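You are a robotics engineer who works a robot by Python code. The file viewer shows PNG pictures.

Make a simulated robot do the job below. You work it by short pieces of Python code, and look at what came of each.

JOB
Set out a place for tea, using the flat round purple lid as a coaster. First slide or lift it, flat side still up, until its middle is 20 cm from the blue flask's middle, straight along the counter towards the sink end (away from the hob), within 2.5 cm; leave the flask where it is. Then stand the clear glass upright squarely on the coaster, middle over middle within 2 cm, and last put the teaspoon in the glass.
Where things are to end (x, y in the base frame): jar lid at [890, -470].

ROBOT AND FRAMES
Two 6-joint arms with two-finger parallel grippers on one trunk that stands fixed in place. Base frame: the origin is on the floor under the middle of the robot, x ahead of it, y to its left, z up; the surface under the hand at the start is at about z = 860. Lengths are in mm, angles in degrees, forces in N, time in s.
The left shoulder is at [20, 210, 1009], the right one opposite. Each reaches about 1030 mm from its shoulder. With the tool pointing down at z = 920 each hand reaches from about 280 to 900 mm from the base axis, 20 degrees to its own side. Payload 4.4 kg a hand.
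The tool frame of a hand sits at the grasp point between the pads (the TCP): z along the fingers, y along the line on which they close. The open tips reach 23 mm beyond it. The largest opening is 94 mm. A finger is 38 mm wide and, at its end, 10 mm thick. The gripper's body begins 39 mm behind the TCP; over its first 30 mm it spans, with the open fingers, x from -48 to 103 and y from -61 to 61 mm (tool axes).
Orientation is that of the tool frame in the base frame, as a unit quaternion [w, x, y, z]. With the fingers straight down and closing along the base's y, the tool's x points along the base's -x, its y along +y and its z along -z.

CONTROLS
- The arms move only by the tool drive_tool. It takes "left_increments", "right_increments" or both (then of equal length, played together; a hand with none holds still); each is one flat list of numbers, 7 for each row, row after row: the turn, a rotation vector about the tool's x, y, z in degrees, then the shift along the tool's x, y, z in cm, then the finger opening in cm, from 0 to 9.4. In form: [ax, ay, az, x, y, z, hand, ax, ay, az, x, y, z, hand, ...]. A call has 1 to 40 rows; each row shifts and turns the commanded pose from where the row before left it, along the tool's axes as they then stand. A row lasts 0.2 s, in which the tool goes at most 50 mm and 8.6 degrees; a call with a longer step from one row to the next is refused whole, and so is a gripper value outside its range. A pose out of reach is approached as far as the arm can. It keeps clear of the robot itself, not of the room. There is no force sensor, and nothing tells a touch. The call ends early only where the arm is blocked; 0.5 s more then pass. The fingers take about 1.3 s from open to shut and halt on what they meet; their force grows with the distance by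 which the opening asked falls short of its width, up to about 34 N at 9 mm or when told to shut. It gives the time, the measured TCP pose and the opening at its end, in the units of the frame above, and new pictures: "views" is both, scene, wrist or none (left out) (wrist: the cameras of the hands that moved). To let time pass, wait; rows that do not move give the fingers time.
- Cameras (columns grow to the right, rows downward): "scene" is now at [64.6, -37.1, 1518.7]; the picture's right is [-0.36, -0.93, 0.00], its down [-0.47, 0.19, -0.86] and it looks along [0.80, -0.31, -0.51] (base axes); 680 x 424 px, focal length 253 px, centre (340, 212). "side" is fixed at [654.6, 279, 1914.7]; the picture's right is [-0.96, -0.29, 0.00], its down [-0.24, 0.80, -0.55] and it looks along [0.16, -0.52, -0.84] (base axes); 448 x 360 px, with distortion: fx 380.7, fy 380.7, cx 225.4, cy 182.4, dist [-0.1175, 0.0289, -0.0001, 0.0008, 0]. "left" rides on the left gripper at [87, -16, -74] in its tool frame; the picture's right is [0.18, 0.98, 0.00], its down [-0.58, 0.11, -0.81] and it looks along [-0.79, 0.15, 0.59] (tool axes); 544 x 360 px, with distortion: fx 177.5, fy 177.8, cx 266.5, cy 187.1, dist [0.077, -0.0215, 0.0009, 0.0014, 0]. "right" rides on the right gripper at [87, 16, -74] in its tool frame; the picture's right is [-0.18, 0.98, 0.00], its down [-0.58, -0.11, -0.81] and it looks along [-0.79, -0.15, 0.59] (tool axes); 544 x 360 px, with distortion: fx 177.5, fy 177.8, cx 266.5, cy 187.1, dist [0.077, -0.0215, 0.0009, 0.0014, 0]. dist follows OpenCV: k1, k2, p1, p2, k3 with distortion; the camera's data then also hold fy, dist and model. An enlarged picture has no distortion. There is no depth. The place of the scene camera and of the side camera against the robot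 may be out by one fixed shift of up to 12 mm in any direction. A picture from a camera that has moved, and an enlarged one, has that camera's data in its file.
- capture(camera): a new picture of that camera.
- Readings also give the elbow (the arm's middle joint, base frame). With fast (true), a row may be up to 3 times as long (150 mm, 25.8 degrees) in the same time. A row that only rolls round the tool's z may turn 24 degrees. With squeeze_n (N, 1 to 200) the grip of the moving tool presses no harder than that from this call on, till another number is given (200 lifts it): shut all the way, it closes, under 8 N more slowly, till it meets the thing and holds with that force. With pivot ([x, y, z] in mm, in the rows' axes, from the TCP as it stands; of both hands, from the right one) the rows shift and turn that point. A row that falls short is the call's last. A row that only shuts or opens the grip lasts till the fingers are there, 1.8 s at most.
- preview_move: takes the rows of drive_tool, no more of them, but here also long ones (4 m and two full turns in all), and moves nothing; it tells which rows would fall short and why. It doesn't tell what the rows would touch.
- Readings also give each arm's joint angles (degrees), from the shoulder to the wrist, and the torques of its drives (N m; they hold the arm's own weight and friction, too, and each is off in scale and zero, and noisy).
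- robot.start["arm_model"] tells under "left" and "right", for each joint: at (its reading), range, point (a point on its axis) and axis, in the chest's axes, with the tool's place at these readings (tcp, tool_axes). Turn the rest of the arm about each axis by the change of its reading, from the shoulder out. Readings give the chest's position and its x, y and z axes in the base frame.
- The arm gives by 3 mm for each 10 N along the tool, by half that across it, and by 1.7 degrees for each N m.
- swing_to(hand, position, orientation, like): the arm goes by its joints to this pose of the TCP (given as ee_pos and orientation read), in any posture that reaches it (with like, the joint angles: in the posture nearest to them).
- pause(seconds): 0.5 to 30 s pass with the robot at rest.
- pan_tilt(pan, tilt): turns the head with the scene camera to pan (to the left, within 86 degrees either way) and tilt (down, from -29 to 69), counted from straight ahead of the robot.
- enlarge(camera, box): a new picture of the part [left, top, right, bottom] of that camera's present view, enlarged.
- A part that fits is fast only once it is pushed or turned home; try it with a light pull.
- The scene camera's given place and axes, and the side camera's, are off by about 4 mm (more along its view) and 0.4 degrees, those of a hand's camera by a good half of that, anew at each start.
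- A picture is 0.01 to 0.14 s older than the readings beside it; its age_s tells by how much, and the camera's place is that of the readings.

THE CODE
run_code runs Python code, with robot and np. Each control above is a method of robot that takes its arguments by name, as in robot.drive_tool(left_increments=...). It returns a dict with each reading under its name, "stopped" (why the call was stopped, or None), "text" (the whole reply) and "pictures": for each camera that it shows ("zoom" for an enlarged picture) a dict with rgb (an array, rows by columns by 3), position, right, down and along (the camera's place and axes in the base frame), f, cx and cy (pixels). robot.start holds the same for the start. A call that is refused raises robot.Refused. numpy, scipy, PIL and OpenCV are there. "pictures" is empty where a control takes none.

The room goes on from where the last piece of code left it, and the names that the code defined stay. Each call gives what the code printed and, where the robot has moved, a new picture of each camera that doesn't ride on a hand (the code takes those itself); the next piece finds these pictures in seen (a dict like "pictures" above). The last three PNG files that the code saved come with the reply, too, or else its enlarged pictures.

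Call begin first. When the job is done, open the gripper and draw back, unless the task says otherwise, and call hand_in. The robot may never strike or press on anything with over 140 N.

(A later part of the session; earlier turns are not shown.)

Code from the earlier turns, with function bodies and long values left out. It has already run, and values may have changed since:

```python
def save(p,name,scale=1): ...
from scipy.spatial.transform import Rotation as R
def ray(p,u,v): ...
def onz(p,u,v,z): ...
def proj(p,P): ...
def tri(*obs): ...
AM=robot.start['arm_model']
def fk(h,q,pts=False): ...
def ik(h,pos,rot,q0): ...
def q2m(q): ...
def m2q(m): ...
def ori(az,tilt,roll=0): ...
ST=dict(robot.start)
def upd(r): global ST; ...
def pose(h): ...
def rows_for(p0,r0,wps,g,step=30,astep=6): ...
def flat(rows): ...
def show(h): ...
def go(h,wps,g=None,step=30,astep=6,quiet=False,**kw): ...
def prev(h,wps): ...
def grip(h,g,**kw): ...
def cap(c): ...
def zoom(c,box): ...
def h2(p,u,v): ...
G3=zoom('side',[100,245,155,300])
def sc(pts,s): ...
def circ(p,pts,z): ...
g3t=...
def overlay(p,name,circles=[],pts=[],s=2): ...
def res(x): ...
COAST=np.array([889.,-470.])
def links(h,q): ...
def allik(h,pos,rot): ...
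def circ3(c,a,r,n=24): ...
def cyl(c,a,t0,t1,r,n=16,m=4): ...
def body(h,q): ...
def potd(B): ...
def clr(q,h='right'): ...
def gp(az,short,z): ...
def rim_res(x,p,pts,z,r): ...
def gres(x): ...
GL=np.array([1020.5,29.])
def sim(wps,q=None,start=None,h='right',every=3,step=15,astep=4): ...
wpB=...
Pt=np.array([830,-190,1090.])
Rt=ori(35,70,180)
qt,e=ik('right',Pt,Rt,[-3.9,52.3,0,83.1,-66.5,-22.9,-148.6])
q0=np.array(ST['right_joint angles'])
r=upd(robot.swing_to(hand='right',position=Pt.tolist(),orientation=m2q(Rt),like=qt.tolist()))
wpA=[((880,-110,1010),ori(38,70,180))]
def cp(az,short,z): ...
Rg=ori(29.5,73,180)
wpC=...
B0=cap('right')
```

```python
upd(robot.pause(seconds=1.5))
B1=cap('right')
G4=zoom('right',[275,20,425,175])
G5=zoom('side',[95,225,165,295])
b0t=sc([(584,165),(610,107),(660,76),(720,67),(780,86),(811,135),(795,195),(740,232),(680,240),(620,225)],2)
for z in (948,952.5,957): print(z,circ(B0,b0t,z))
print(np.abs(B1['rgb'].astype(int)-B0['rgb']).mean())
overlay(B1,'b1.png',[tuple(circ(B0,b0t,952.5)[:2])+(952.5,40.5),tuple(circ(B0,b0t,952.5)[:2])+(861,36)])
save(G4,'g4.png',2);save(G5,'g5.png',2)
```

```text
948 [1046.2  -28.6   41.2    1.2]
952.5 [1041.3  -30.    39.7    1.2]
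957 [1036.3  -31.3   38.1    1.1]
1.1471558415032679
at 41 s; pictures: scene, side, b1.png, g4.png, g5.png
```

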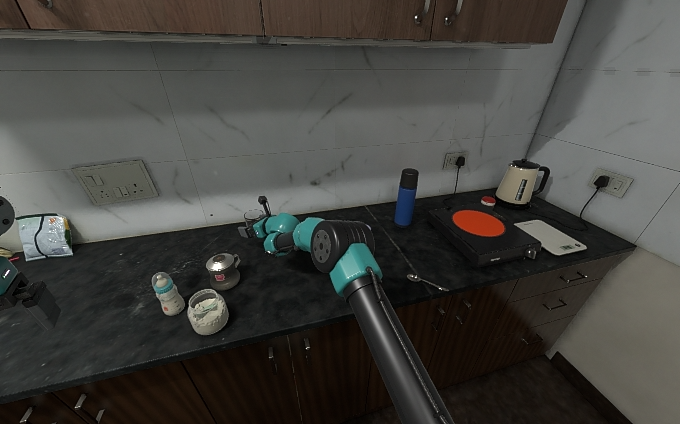

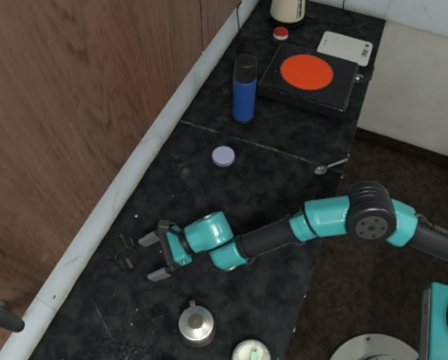

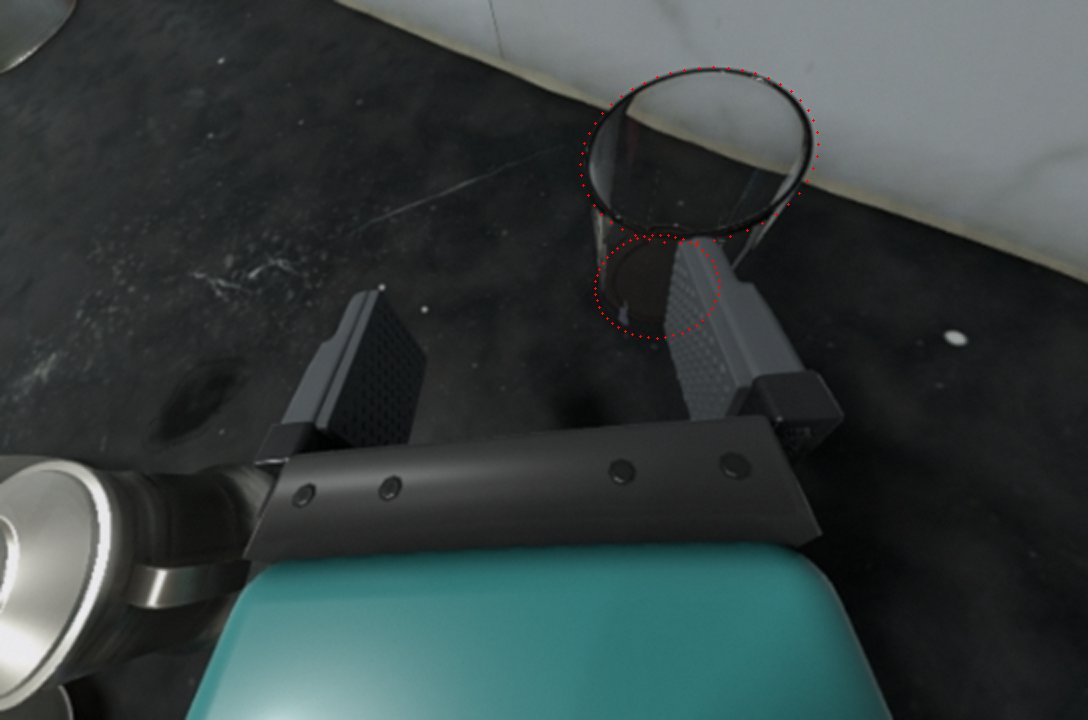

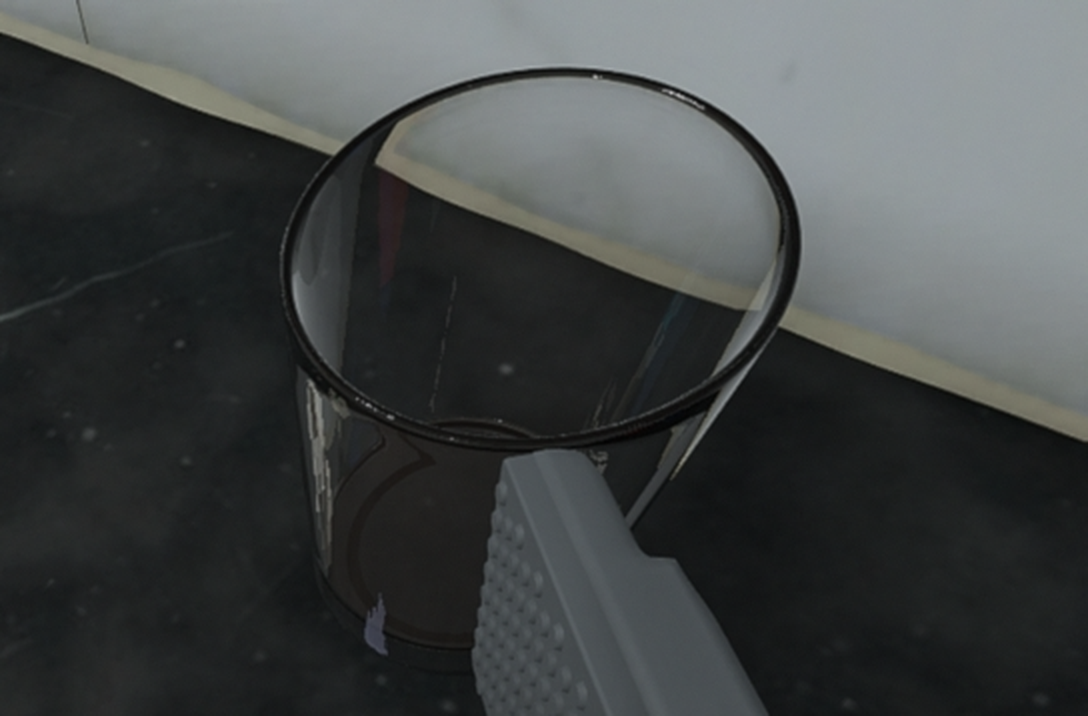

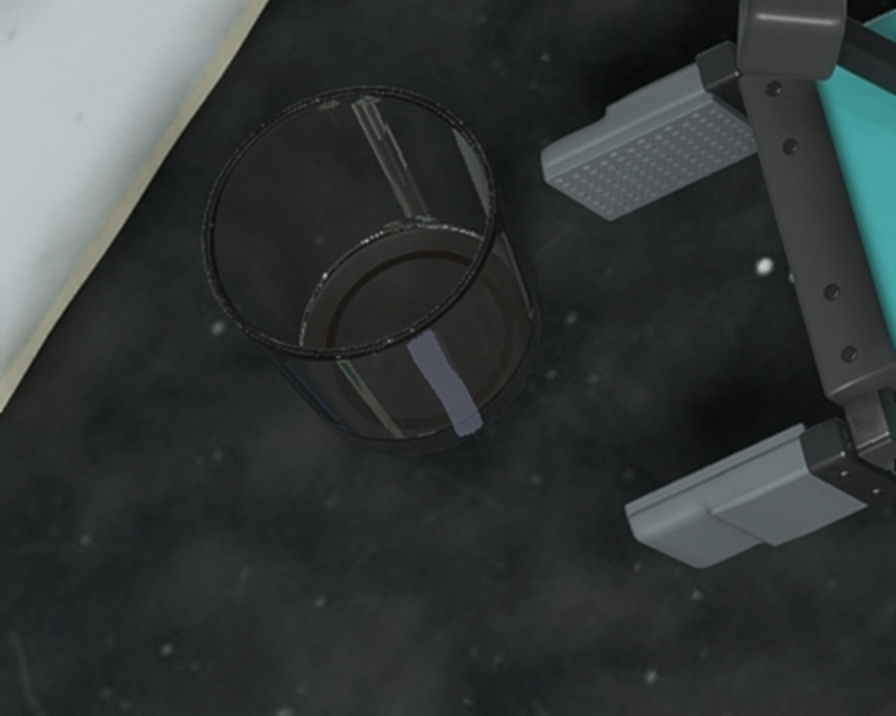

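```python
g4t=sc([(280,270),(320,172),(420,97),(565,67),(690,95),(770,160),(801,240),(780,325),(700,400),(530,449),(400,428),(310,360)],2)
g5t=sc([(202,240),(230,155),(290,104),(370,85),(450,112),(494,175),(492,240),(440,320),(325,361),(245,335)],2)
for z in (950,952.5,955): print(z,circ(G4,g4t,z),circ(G5,g5t,z)-circ(G3,g3t,z)+[1020.5,29,40.5,0])
GL=np.array([1042.,-30.])
for az in (12,15,18,21,24):
  for tilt in (70,72,74,76,78,80):
    q=np.array([-10,80,0,40,-60,-10,-140.]); txt=[]
    AM['right']['range'][6]=[-200,200]
    for short in (35,30,25,22,19,17,15,13,11,9,7):
        q,e=ik('right',gp(az,short,938),ori(az,tilt,180),q)
        if e>.3: break
        if short<=19: txt.append(f"s{short}:{clr(q)} {q[3]:.0f},{q[4]:.0f},{q[5]:.0f}")
    AM['right']['range'][6]=[-172,172]
    print(az,tilt,' | '.join(txt))
```

```text
950 [1044.7  -29.2   39.9    0.4] [1051.3  -27.7   40.9    0.3]
952.5 [1041.9  -29.9   39.     0.4] [1051.2  -27.6   40.9    0.3]
955 [1039.2  -30.7   38.2    0.4] [1051.1  -27.4   40.9    0.3]
12 70 
12 72 
12 74 
12 76 
12 78 
12 80 
15 70 
15 72 
15 74 
15 76 
15 78 
15 80 
18 70 
18 72 
18 74 
18 76 s19:(27, 44) 24,-37,-2 | s17:(25, 43) 23,-45,-2 | s15:(29, 31) 22,-55,-3 | s13:(42, 16) 20,-73,-4
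18 78 s19:(25, 42) 23,-31,-4 | s17:(26, 42) 22,-38,-3 | s15:(23, 34) 21,-47,-4 | s13:(32, 18) 18,-62,-4
18 80 s19:(24, 40) 23,-27,-6 | s17:(24, 40) 21,-32,-5 | s15:(23, 36) 19,-41,-5 | s13:(30, 14) 16,-59,-5
21 70 
21 72 s19:(71, 21) 29,-89,-6
21 74 s19:(46, 26) 29,-68,-6 | s17:(56, 19) 27,-79,-6
21 76 s19:(39, 30) 29,-57,-7 | s17:(43, 23) 27,-64,-7 | s15:(53, 15) 24,-75,-7
21 78 s19:(35, 33) 28,-49,-8 | s17:(38, 26) 26,-55,-8 | s15:(43, 17) 24,-63,-8
21 80 s19:(33, 33) 27,-44,-10 | s17:(35, 27) 25,-49,-9 | s15:(38, 19) 23,-56,-9
24 70 
24 72 
24 74 s19:(87, 13) 26,-94,-11
24 76 s19:(63, 15) 28,-75,-11 | s17:(83, 7) 23,-91,-11
24 78 s19:(54, 16) 28,-66,-12 | s17:(61, 10) 25,-73,-11
24 80 s19:(50, 16) 28,-59,-13 | s17:(54, 10) 25,-65,-13
at 41 s; pictures: none, as the robot has not moved
```

```python
p,r=pose('right'); print(p,fk('right',ST['right_joint angles'])[0], np.degrees(R.from_matrix(r.T@fk('right',ST['right_joint angles'])[1]).as_rotvec()))
for T,uv in [((19,47,23),(543,178)),((-19,47,23),(611,221)),((19,-47,23),(625,507)),((-19,-57,23),(702,569))]:
    P=p+r@np.array(T); print(T,P,onz(G5,*sc([uv],2)[0],P[2])-P)
for z in (948,950,952.5,955): print(z,circ(G5,g5t,z),circ(G3,g3t,z))
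# lid in the side camera vs known place
LZ=zoom('side',[203,136,243,176]); save(LZ,'lz.png',1.5)
tips=[p+r@np.array([x,y,23]) for x in (-19,19) for y in (-47,47)]
overlay(G5,'g5.png',pts=tips)
HZ=zoom('right',[160,100,380,245]); overlay(HZ,'hz.png',pts=tips)
```

```text
[942.6 -26.3 960.6] [942.9 -25.2 961.4] [ 0.   0.1 -0. ]
(19, 47, 23) [992.8 -47.8 971.4] [ 9.  -7.6  0. ]
(-19, 47, 23) [983.3 -54.6 935.2] [ 8.3 -7.1  0. ]
(19, -47, 23) [937.1  28.  971.8] [ 6.5 -4.8  0. ]
(-19, -57, 23) [921.7  29.2 935.7] [ 6.7 -6.2  0. ]
948 [1056.6  -36.4   40.8    0.8] [1025.7   20.5   40.4    0.5]
950 [1055.7  -35.7   40.7    0.8] [1024.9   21.    40.3    0.5]
952.5 [1054.7  -34.9   40.6    0.8] [1024.    21.7   40.2    0.5]
955 [1053.7  -34.1   40.5    0.8] [1023.    22.3   40.1    0.5]
at 41 s; pictures: lz.png, g5.png, hz.png
```

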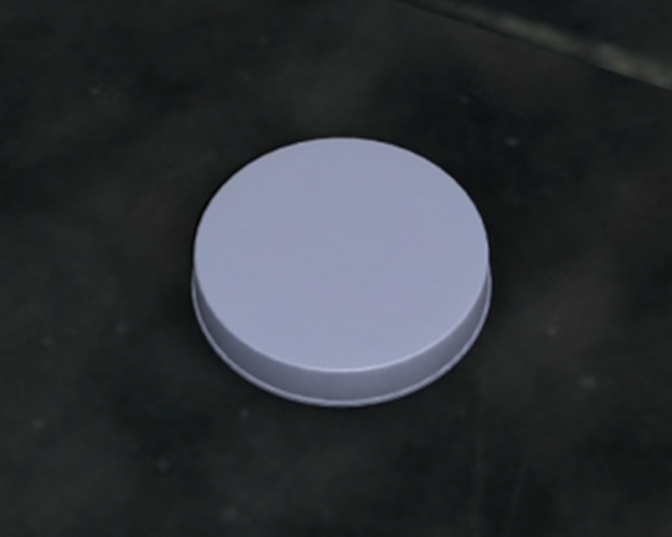

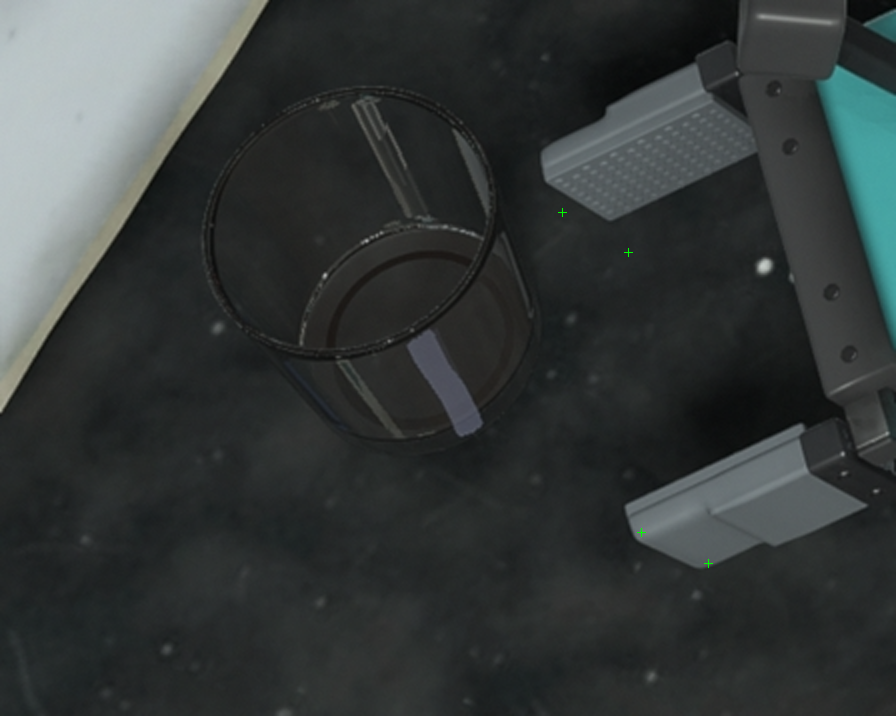

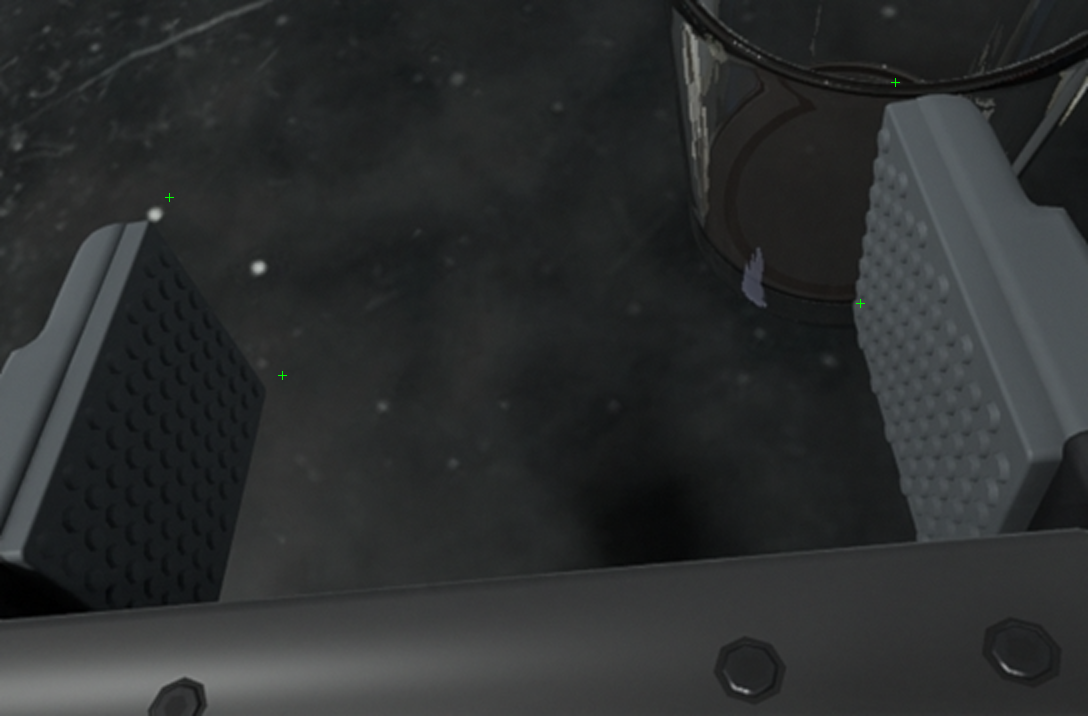

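```python
GL=np.array([1047.5,-28.7])
def W_(az,tilt,short,z): return (gp(az,short,z),ori(az,tilt,180))
wpD=[W_(28,73,100,950),W_(24,73.5,65,940),W_(22,74.5,42,937),W_(20.5,75.5,30,937),W_(19.5,76,24,937),W_(19,76.3,21,937),W_(18.5,76.5,19,937)]
sim(wpD,step=5)
prev('right',wpD)
```

```text
[959.2 -75.6 950. ] q [  -7.3   67.4    0.    62.2  -42.7  -18.2 -164.2] minclr [68 58] maxstep 1.5 err 0.00
[988.1 -55.1 940. ] q [  -9.2   73.9    0.    49.9  -36.1  -12.3 -167.7] minclr [56 48] maxstep 1.8 err 0.00
[1008.6  -44.4  937. ] q [  -9.7   79.5    0.    39.3  -39.    -8.5 -163.5] minclr [41 44] maxstep 2.4 err 0.00
[1019.4  -39.2  937. ] q [  -9.9   83.5    0.    31.6  -43.3   -6.2 -158.5] minclr [34 43] maxstep 2.8 err 0.00
[1024.9  -36.7  937. ] q [  -9.7   86.3    0.    26.6  -49.9   -4.8 -151.6] minclr [31 37] maxstep 4.4 err 0.00
[1027.6  -35.5  937. ] q [  -9.3   88.1    0.    23.6  -58.    -4.4 -143.5] minclr [33 26] maxstep 8.1 err 0.00
[1029.5  -34.7  937. ] q [  -8.6   89.9    0.    20.6  -69.    -4.3 -132.5] minclr [40 16] maxstep 11.0 err 0.00
every row is in reach
at 41 s; pictures: scene, side
```

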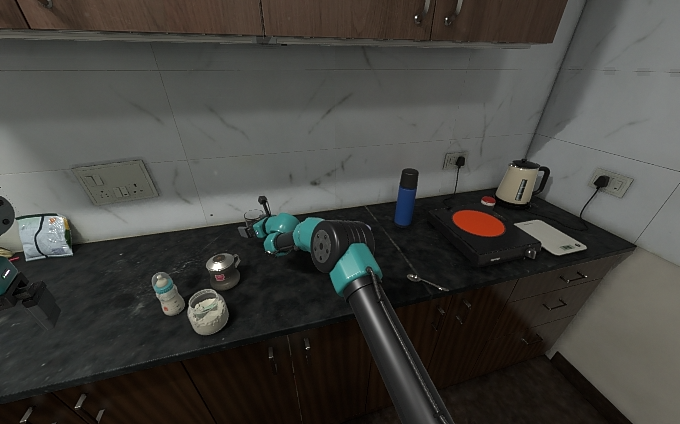

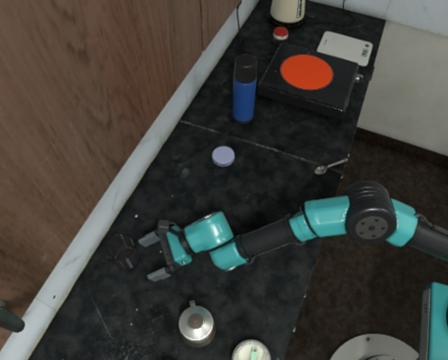

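```python
go('right',wpD[:2],step=10,astep=2)
print(clr(ST['right_joint angles']))
B2=cap('right')
overlay(B2,'b2.png',[(*GL,951,40),(*GL,861,35.5)])
G6=zoom('side',[95,215,215,335]); save(G6,'g6.png',2)
```

```text
right pos [988.  -53.6 939.4] z [0.877, 0.391, -0.279] y [0.407, -0.914, -0.001] gap 94.1 q [-9.3, 73.9, 0.0, 49.8, -35.0, -12.4, -168.7] t 43.6
  err [-0.1  1.5 -0.6] 0.3
(55, 48)
at 44 s; pictures: scene, side, b2.png, g6.png
```

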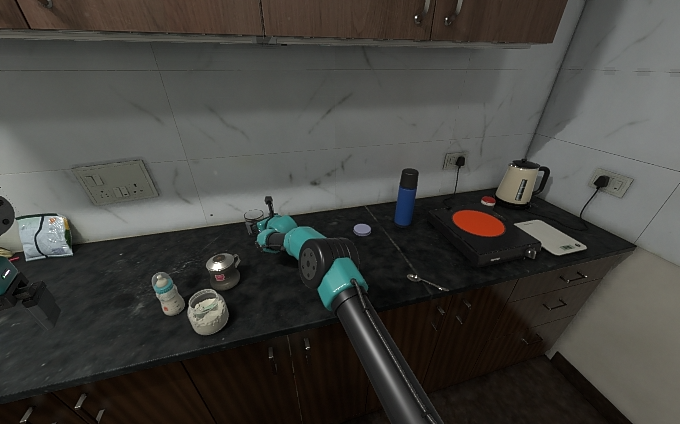

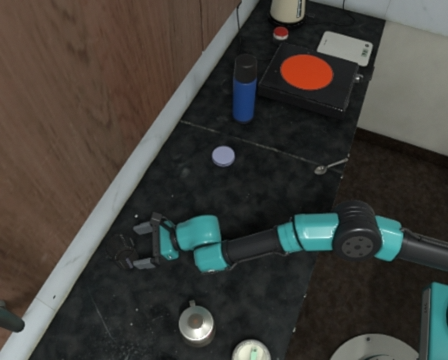

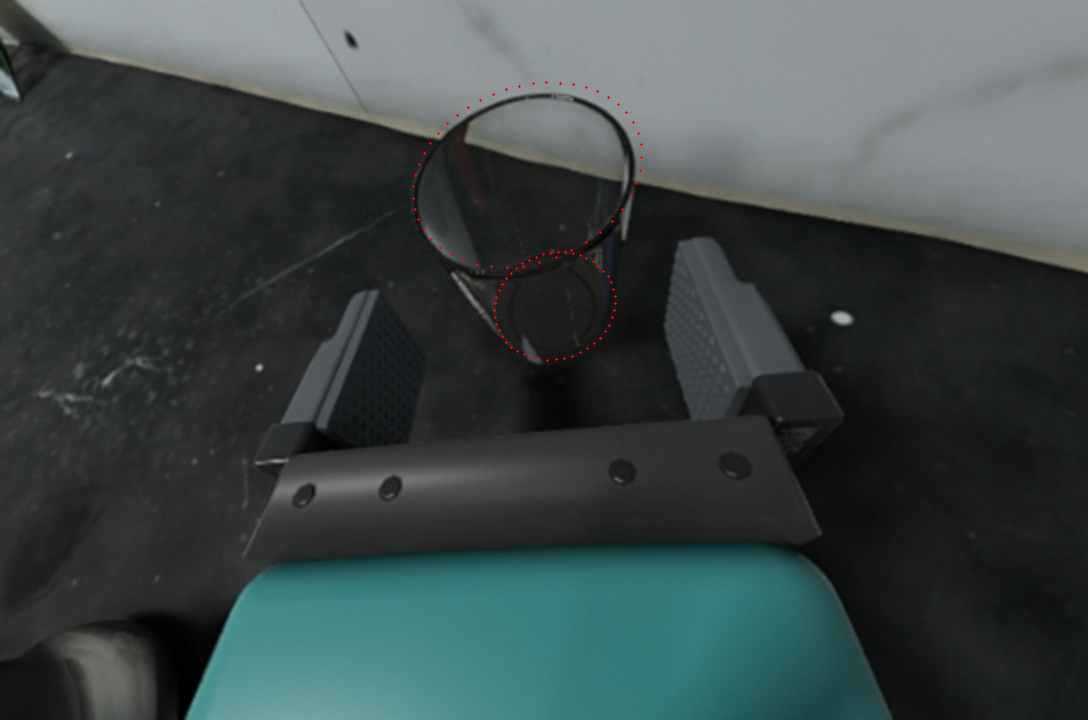

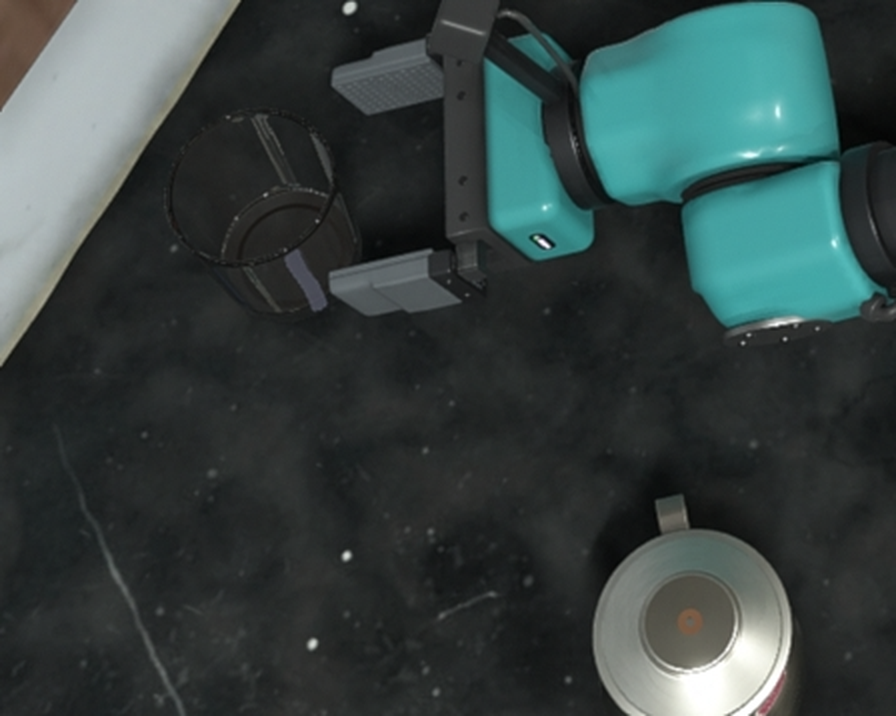

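```python
wpD=[W_(22.3,74.5,42,936),W_(20.7,75.5,30,936),W_(19.7,76,23,936)]
go('right',wpD[:2],step=5,astep=1); print(clr(ST['right_joint angles']))
go('right',wpD[2],step=2,astep=1); print(clr(ST['right_joint angles']))
B3=cap('right')
overlay(B3,'b3.png',[(*GL,950,40),(*GL,861,35.5)])
G7=zoom('side',[95,220,165,290]); save(G7,'g7.png',2)
G8=zoom('scene',[215,195,345,290]); save(G8,'g8.png',1.5)
```

```text
right pos [1019.4  -41.1  936.7] z [0.907, 0.336, -0.256] y [0.349, -0.937, 0.005] gap 94.1 q [-9.9, 83.2, 0.0, 31.9, -42.7, -5.8, -159.4] t 46.2
  err [-0.  -1.8  0.7] 0.54
(35, 44)
right pos [1025.5  -35.5  937.7] z [0.913, 0.331, -0.239] y [0.341, -0.94, -0.001] gap 94.1 q [-9.2, 86.9, 0.0, 25.9, -56.6, -5.4, -145.1] t 47.8
  err [-0.3  1.   1.7] 0.28
(36, 29)
at 49 s; pictures: scene, side, b3.png, g7.png, g8.png
```

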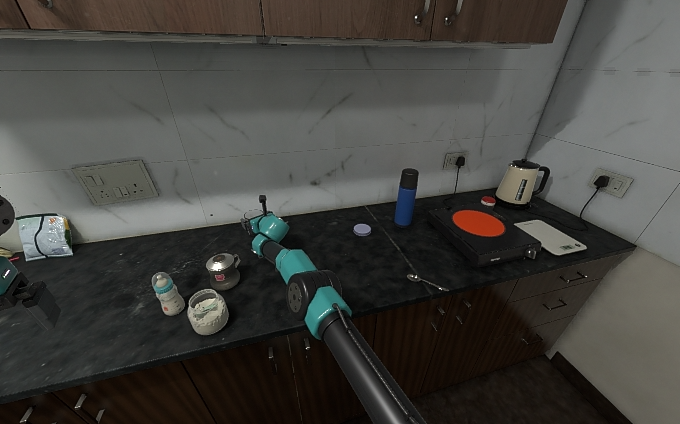

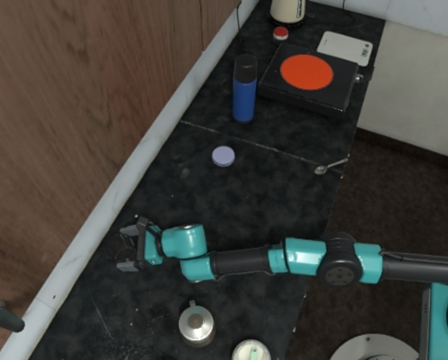

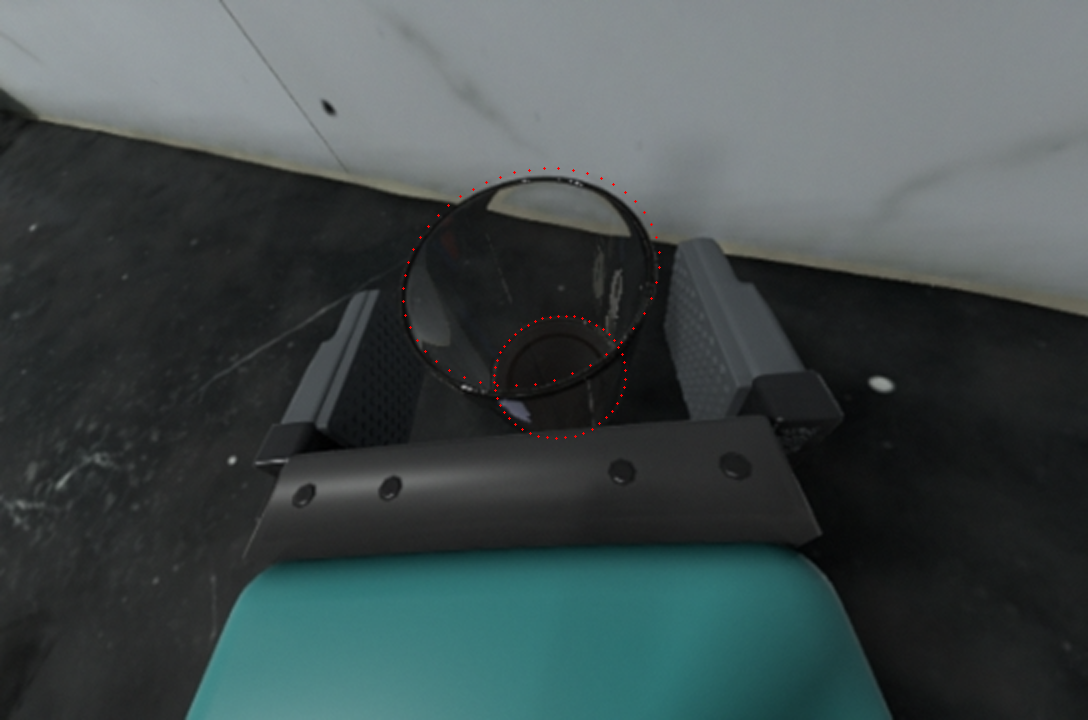

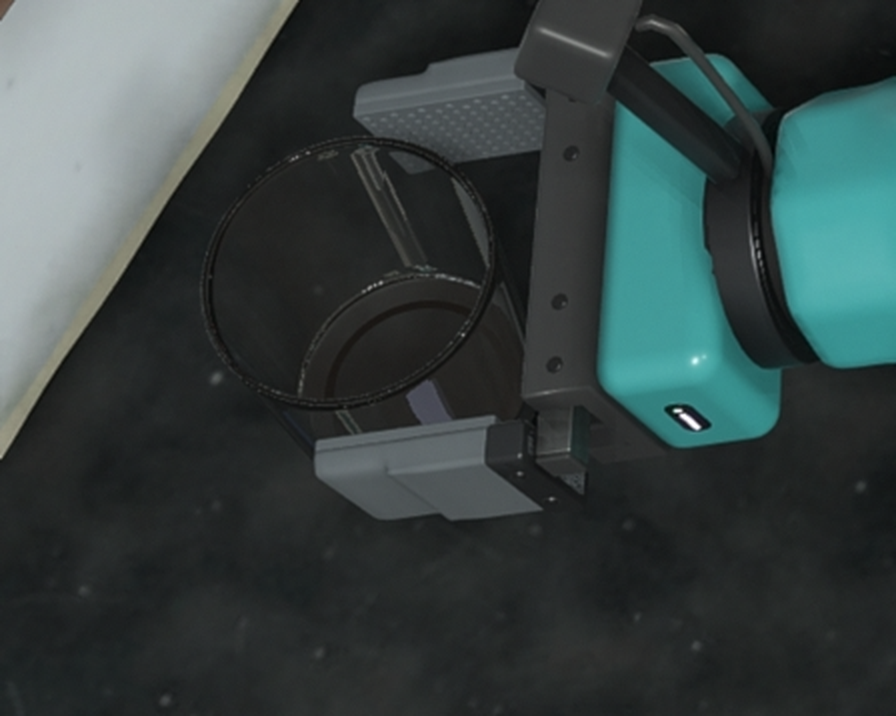

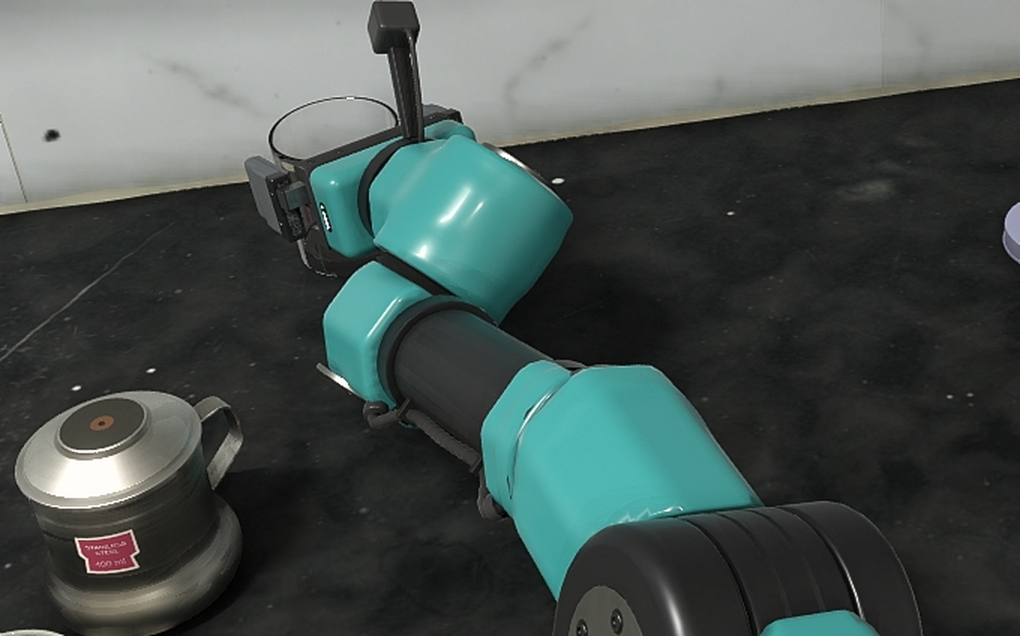

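```python
go('right',W_(18.8,76.3,20,935.5),step=1.5,astep=0.5); print(clr(ST['right_joint angles']))
grip('right',0,squeeze_n=20)
upd(robot.pause(seconds=0.5)); show('right')
B4=cap('right')
overlay(B4,'b4.png',[(*GL,950,40),(*GL,861,35.5)])
G7=zoom('side',[95,220,165,290]); save(G7,'g7.png',2)
```

```text
right pos [1028.8  -35.6  934.4] z [0.921, 0.307, -0.239] y [0.316, -0.949, -0.0] gap 94.1 q [-8.9, 89.3, 0.0, 21.8, -65.1, -4.1, -136.4] t 49.5
  err [ 0.2 -0.5 -1.1] 0.38
(36, 18)
right pos [1028.8  -35.6  934.1] z [0.92, 0.31, -0.24] y [0.319, -0.948, -0.001] gap 79.2 q [-8.8, 89.3, 0.0, 21.8, -65.0, -4.1, -136.4] t 51.3
right pos [1028.8  -35.6  934.1] z [0.92, 0.31, -0.24] y [0.319, -0.948, -0.001] gap 79.2 q [-8.9, 89.3, 0.0, 21.8, -65.0, -4.1, -136.4] t 52.1
at 52 s; pictures: scene, side, b4.png, g7.png
```

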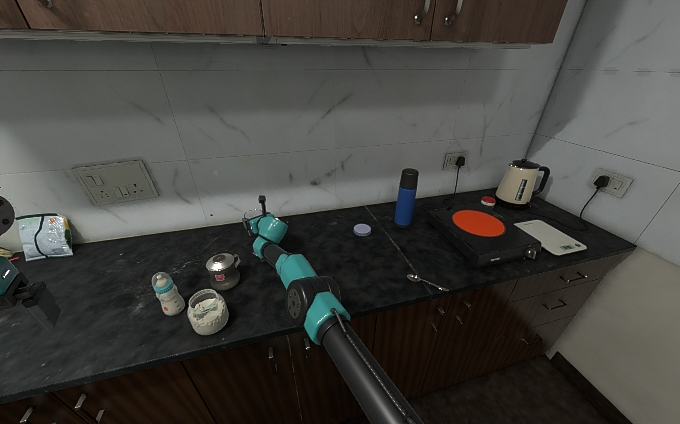

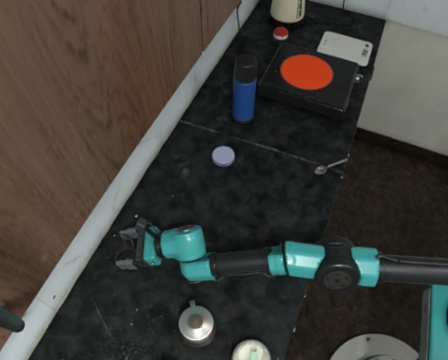

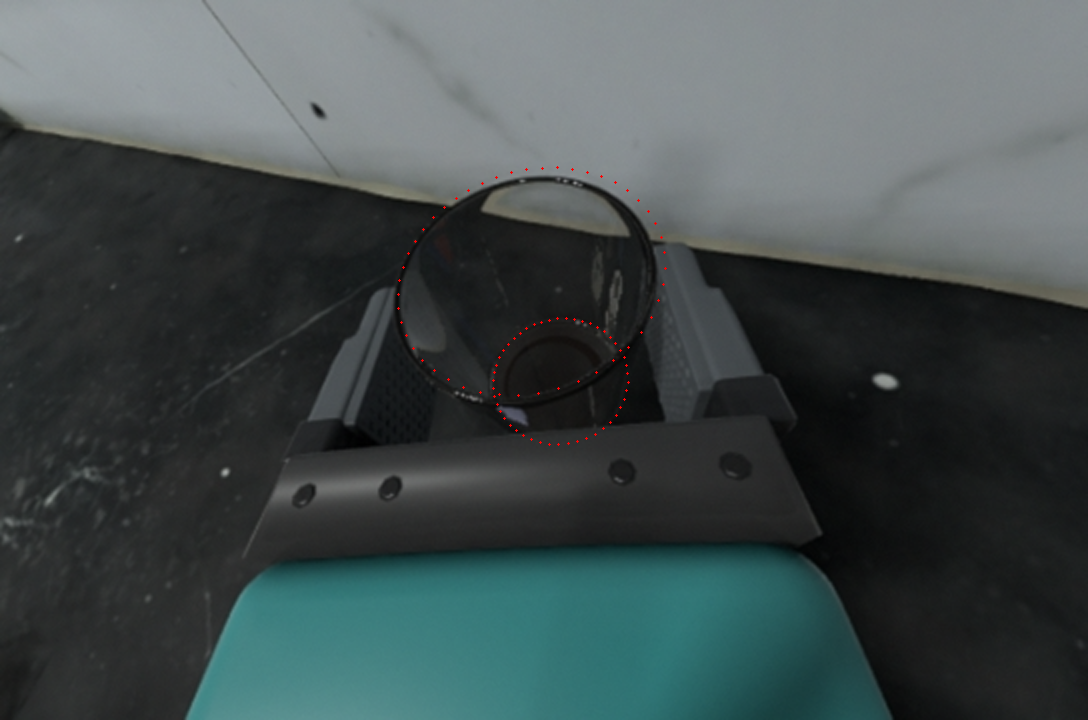

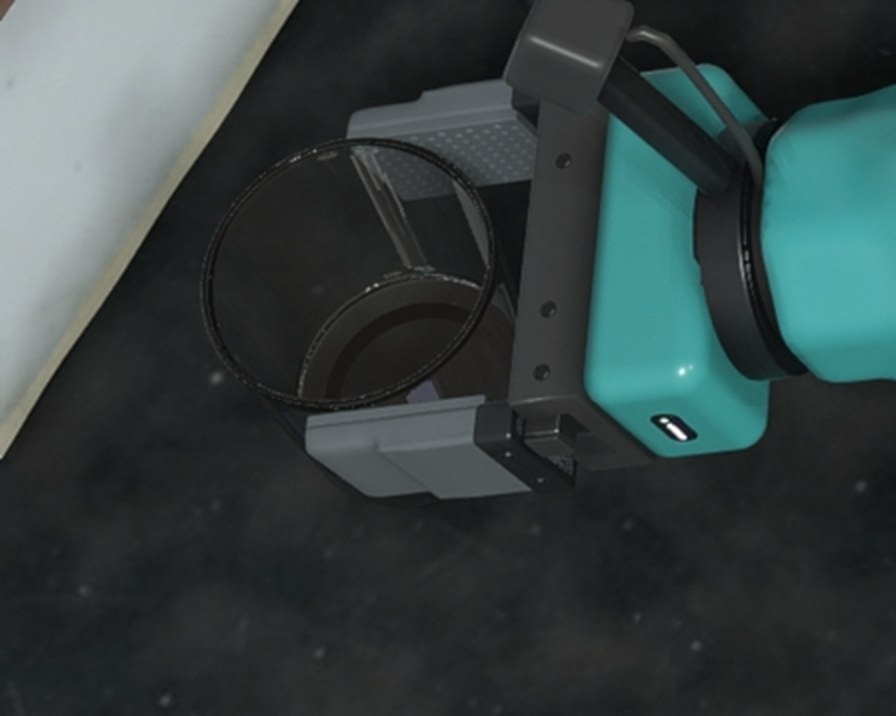

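```python
pg,rg=pose('right'); ZG=pg[2]
def at(c,az,tilt,short,z): return (np.r_[np.array(c)-short*np.array([np.cos(np.radians(az)),np.sin(np.radians(az))]),z],ori(az,tilt,180))
MID=np.array([985.,-80.])
wpE=[at((1044.5,-29.8),19.3,76.2,20,ZG+8),at((1030,-38),22,76.1,20,ZG+9),at((1005,-60),26,76.1,20,ZG+9),at(MID,28,76.1,20,ZG+9),at(MID,28,76.1,20,ZG)]
sim(wpE,step=5)
go('right',wpE[0],step=1.5,astep=.5)
B5=cap('right'); save(B5,'b5.png',2)
G7=zoom('side',[95,220,165,290]); save(G7,'g7.png',2)
print(np.abs(B5['rgb'][85:205,195:335].astype(int)-B4['rgb'][85:205,195:335]).mean())
```

```text
[1025.6  -36.4  942.1] q [  -9.8   86.3    0.    26.1  -50.7   -4.5 -150.7] minclr [31 30] maxstep 9.0 err 0.00
[1011.5  -45.5  943.1] q [  -9.6   79.8    0.    38.2  -39.3   -9.6 -163.2] minclr [34 48] maxstep 6.8 err 0.00
[987.  -68.8 943.1] q [  -7.4   73.     0.    52.3  -42.4  -17.4 -163. ] minclr [47 49] maxstep 2.4 err 0.00
[967.3 -89.4 943.1] q [  -5.7   68.9    0.    60.4  -43.9  -21.8 -163.6] minclr [81 49] maxstep 1.5 err 0.00
[967.3 -89.4 934.1] q [  -5.6   69.6    0.    60.2  -43.5  -22.3 -164.2] minclr [103  40] maxstep 0.3 err 0.00
right pos [1026.2  -37.7  943.3] z [0.919, 0.316, -0.235] y [0.326, -0.945, 0.003] gap 79.2 q [-9.8, 86.5, 0.0, 25.6, -50.8, -4.3, -150.7] t 53.7
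  err [ 0.6 -1.3  1.2] 0.37
5.442142857142857
at 54 s; pictures: scene, side, b5.png, g7.png
```

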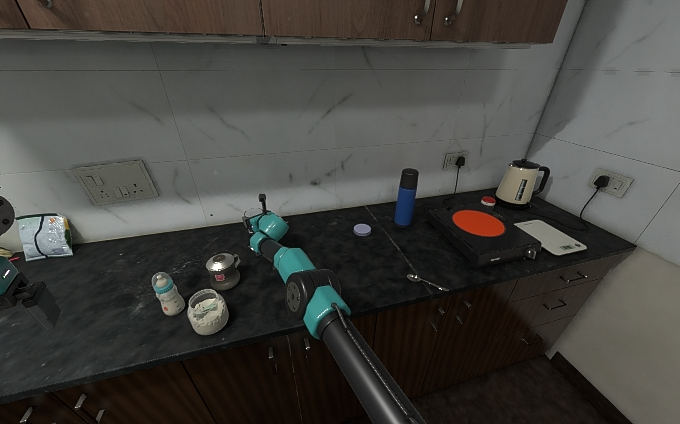

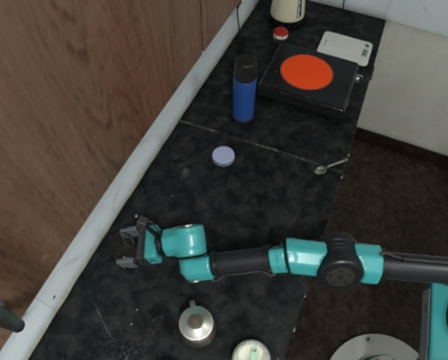

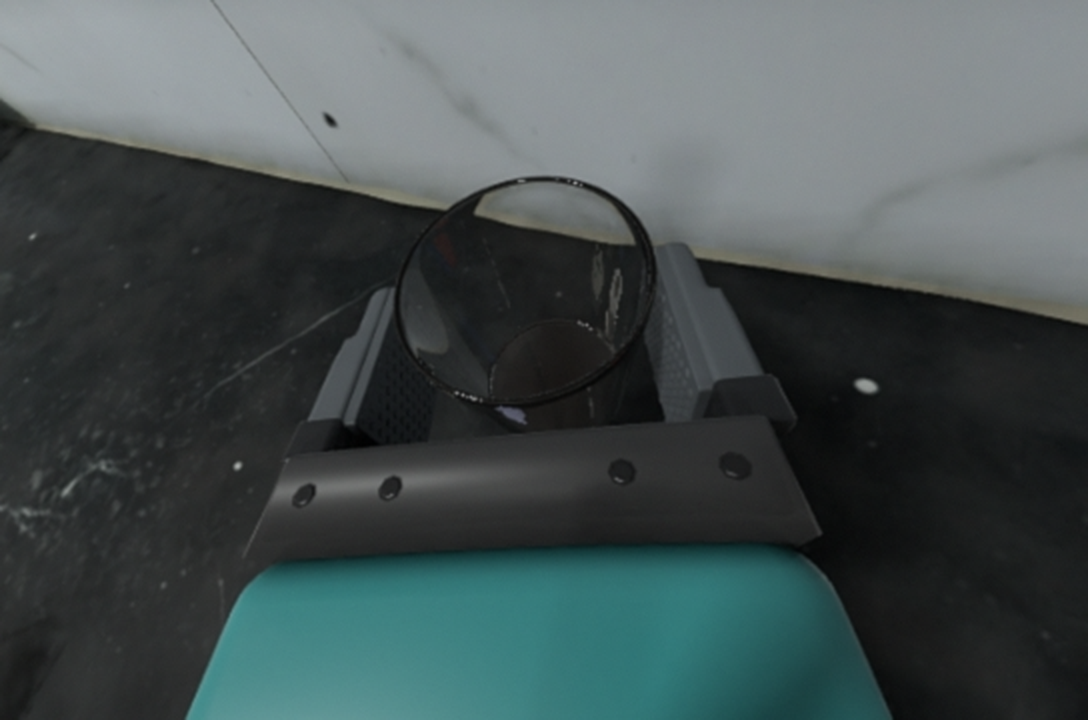

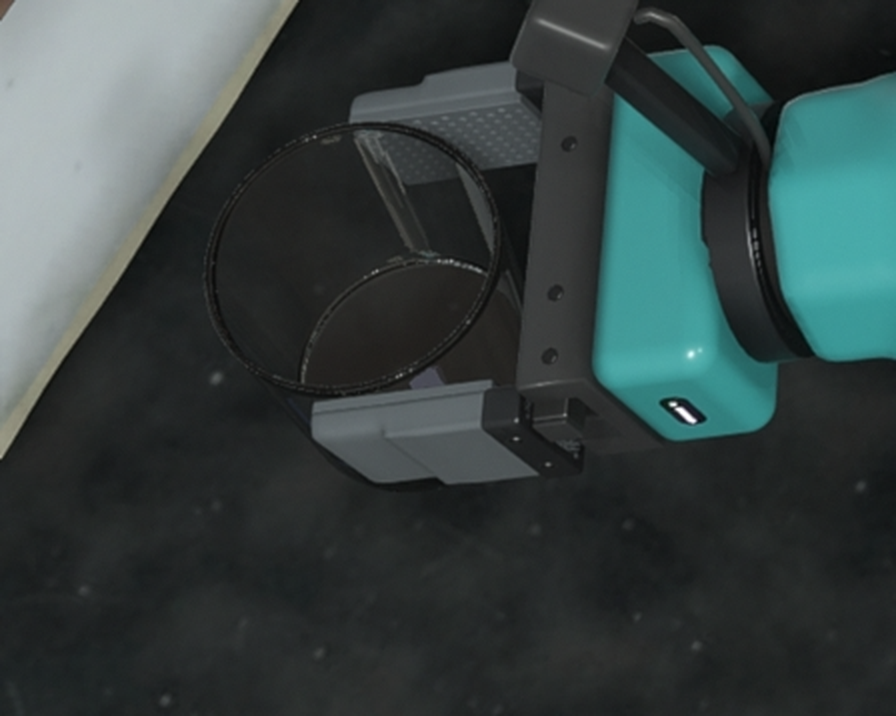

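```python
go('right',wpE[1:4],step=6,astep=1)
go('right',at(MID,28,76.1,20,ZG-0.3),step=2,astep=1)
grip('right',8.6); grip('right',9.4)
B6=cap('right'); overlay(B6,'b6.png',[(*MID,950,40),(*MID,861,35.5)])
G7=zoom('side',[115,210,185,280]); save(G7,'g7.png',2)
```

```text
right pos [967.2 -88.7 941.1] z [0.853, 0.461, -0.244] y [0.475, -0.88, -0.004] gap 79.2 q [-5.6, 69.1, 0.0, 60.2, -45.3, -21.9, -162.3] t 57.4
  err [-0.1  0.7 -2. ] 0.45
right pos [968.8 -89.6 934.3] z [0.856, 0.462, -0.231] y [0.475, -0.88, -0.003] gap 79.2 q [-5.4, 69.7, 0.0, 60.1, -44.3, -23.0, -163.5] t 58.4
  err [ 1.5 -0.2  0.5] 0.66
right pos [968.9 -89.3 934.1] z [0.858, 0.457, -0.235] y [0.47, -0.883, 0.002] gap 86.0 q [-5.5, 69.7, 0.0, 60.1, -43.4, -22.5, -164.4] t 59.2
right pos [968.9 -89.2 934. ] z [0.858, 0.457, -0.235] y [0.47, -0.883, 0.002] gap 94.1 q [-5.5, 69.7, 0.0, 60.1, -43.4, -22.5, -164.4] t 60.0
at 60 s; pictures: scene, side, b6.png, g7.png
```

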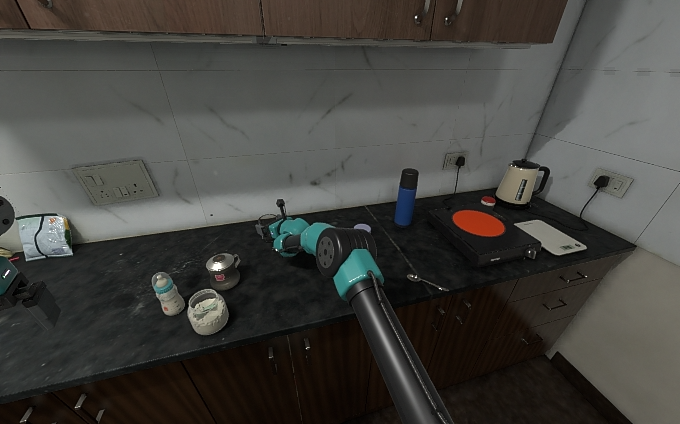

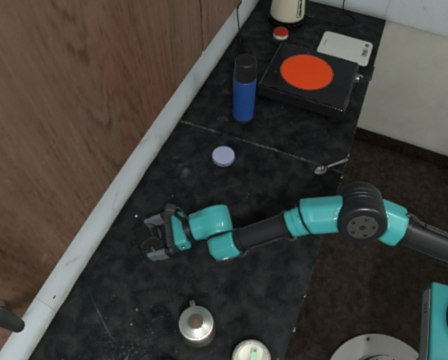

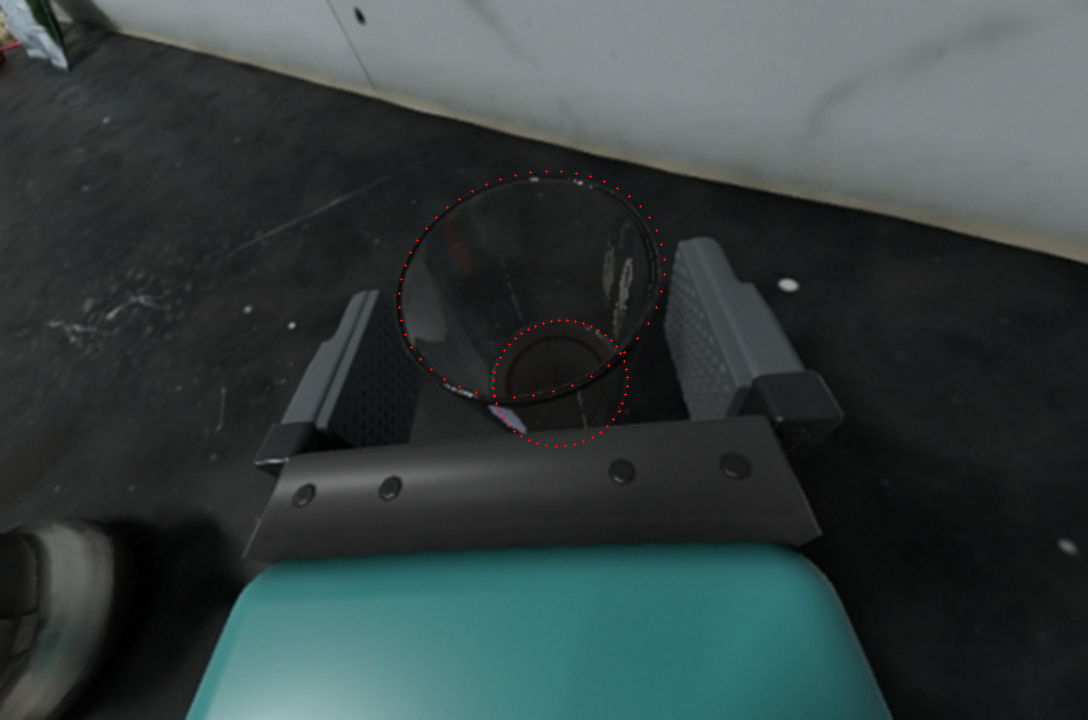

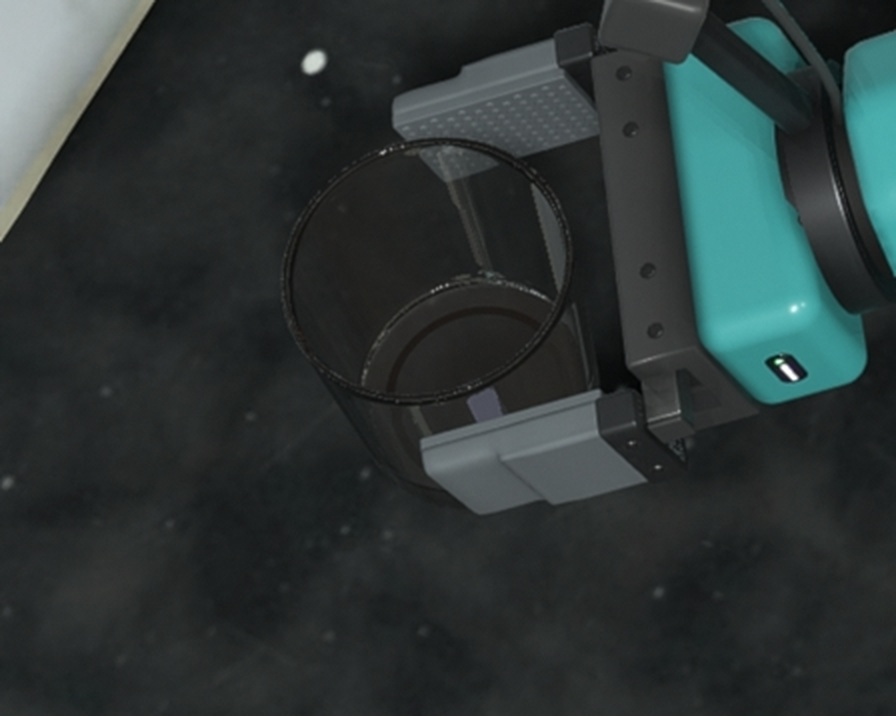

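```python
MID=np.array([986.3,-79.8])
go('right',at(MID,28,73,11,931),step=2,astep=1)
grip('right',0,squeeze_n=22)
upd(robot.pause(seconds=0.5))
pg,rg=pose('right'); GT=rg.T@(np.r_[MID,860]-pg); ZG=pg[2]; TG=np.degrees(np.arccos(-rg[2,2])); print(GT,TG)
B7=cap('right')
go('right',at(MID,28,TG,11,ZG+45),step=8,astep=1)
B8=cap('right'); p,r=pose('right'); c=p+r@GT
overlay(B8,'b8.png',[(c[0],c[1],c[2]+90,40),(*c,35.5)])
wpF=[at((930,-230),26,TG,11,ZG+50),at((895,-400),14,TG,11,ZG+50),at(COAST,10,TG,11,ZG+45),at(COAST,10,TG,11,ZG+14),at(COAST,10,TG,25,ZG+60)]
sim(wpF); prev('right',wpF)
```

```text
right pos [975.3 -85.2 930.7] z [0.848, 0.446, -0.287] y [0.466, -0.885, 0.001] gap 94.1 q [-5.7, 71.0, 0.0, 57.0, -49.3, -18.2, -158.4] t 61.3
  err [-1.3 -0.2 -0.3] 0.39
right pos [977.3 -85.  930.2] z [0.846, 0.449, -0.288] y [0.469, -0.883, 0.0] gap 79.4 q [-5.6, 71.1, 0.0, 56.8, -49.7, -18.2, -157.9] t 62.7
[-64.2  -0.4  30.2] 73.23965958569332
right pos [974.1 -85.6 978.3] z [0.846, 0.449, -0.288] y [0.469, -0.883, 0.0] gap 79.2 q [-6.5, 67.6, 0.0, 58.3, -53.0, -16.3, -153.9] t 64.8
  err [-2.5 -0.6  3.1] 0.05
[ 920.1 -234.8  980.2] q [   3.4   55.8    0.    75.9  -54.   -25.3 -158.3] minclr [124  87] maxstep 2.3 err 0.00
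[ 884.3 -402.7  980.2] q [  13.2   50.3    0.    79.7  -48.   -26.2 -163.4] minclr [253  88] maxstep 0.9 err 0.00
[ 878.2 -471.9  975.2] q [  17.8   50.6    0.    76.8  -51.3  -26.1 -159.9] minclr [399  83] maxstep 0.9 err 0.00
[ 878.2 -471.9  944.2] q [  18.4   52.9    0.    76.5  -49.3  -27.7 -162.7] minclr [441  52] maxstep 1.0 err 0.00
[ 864.4 -474.3  990.2] q [  17.9   48.     0.    79.8  -50.8  -26.4 -160.5] minclr [443  64] maxstep 1.3 err 0.00
every row is in reach
at 65 s; pictures: scene, side, b8.png
```

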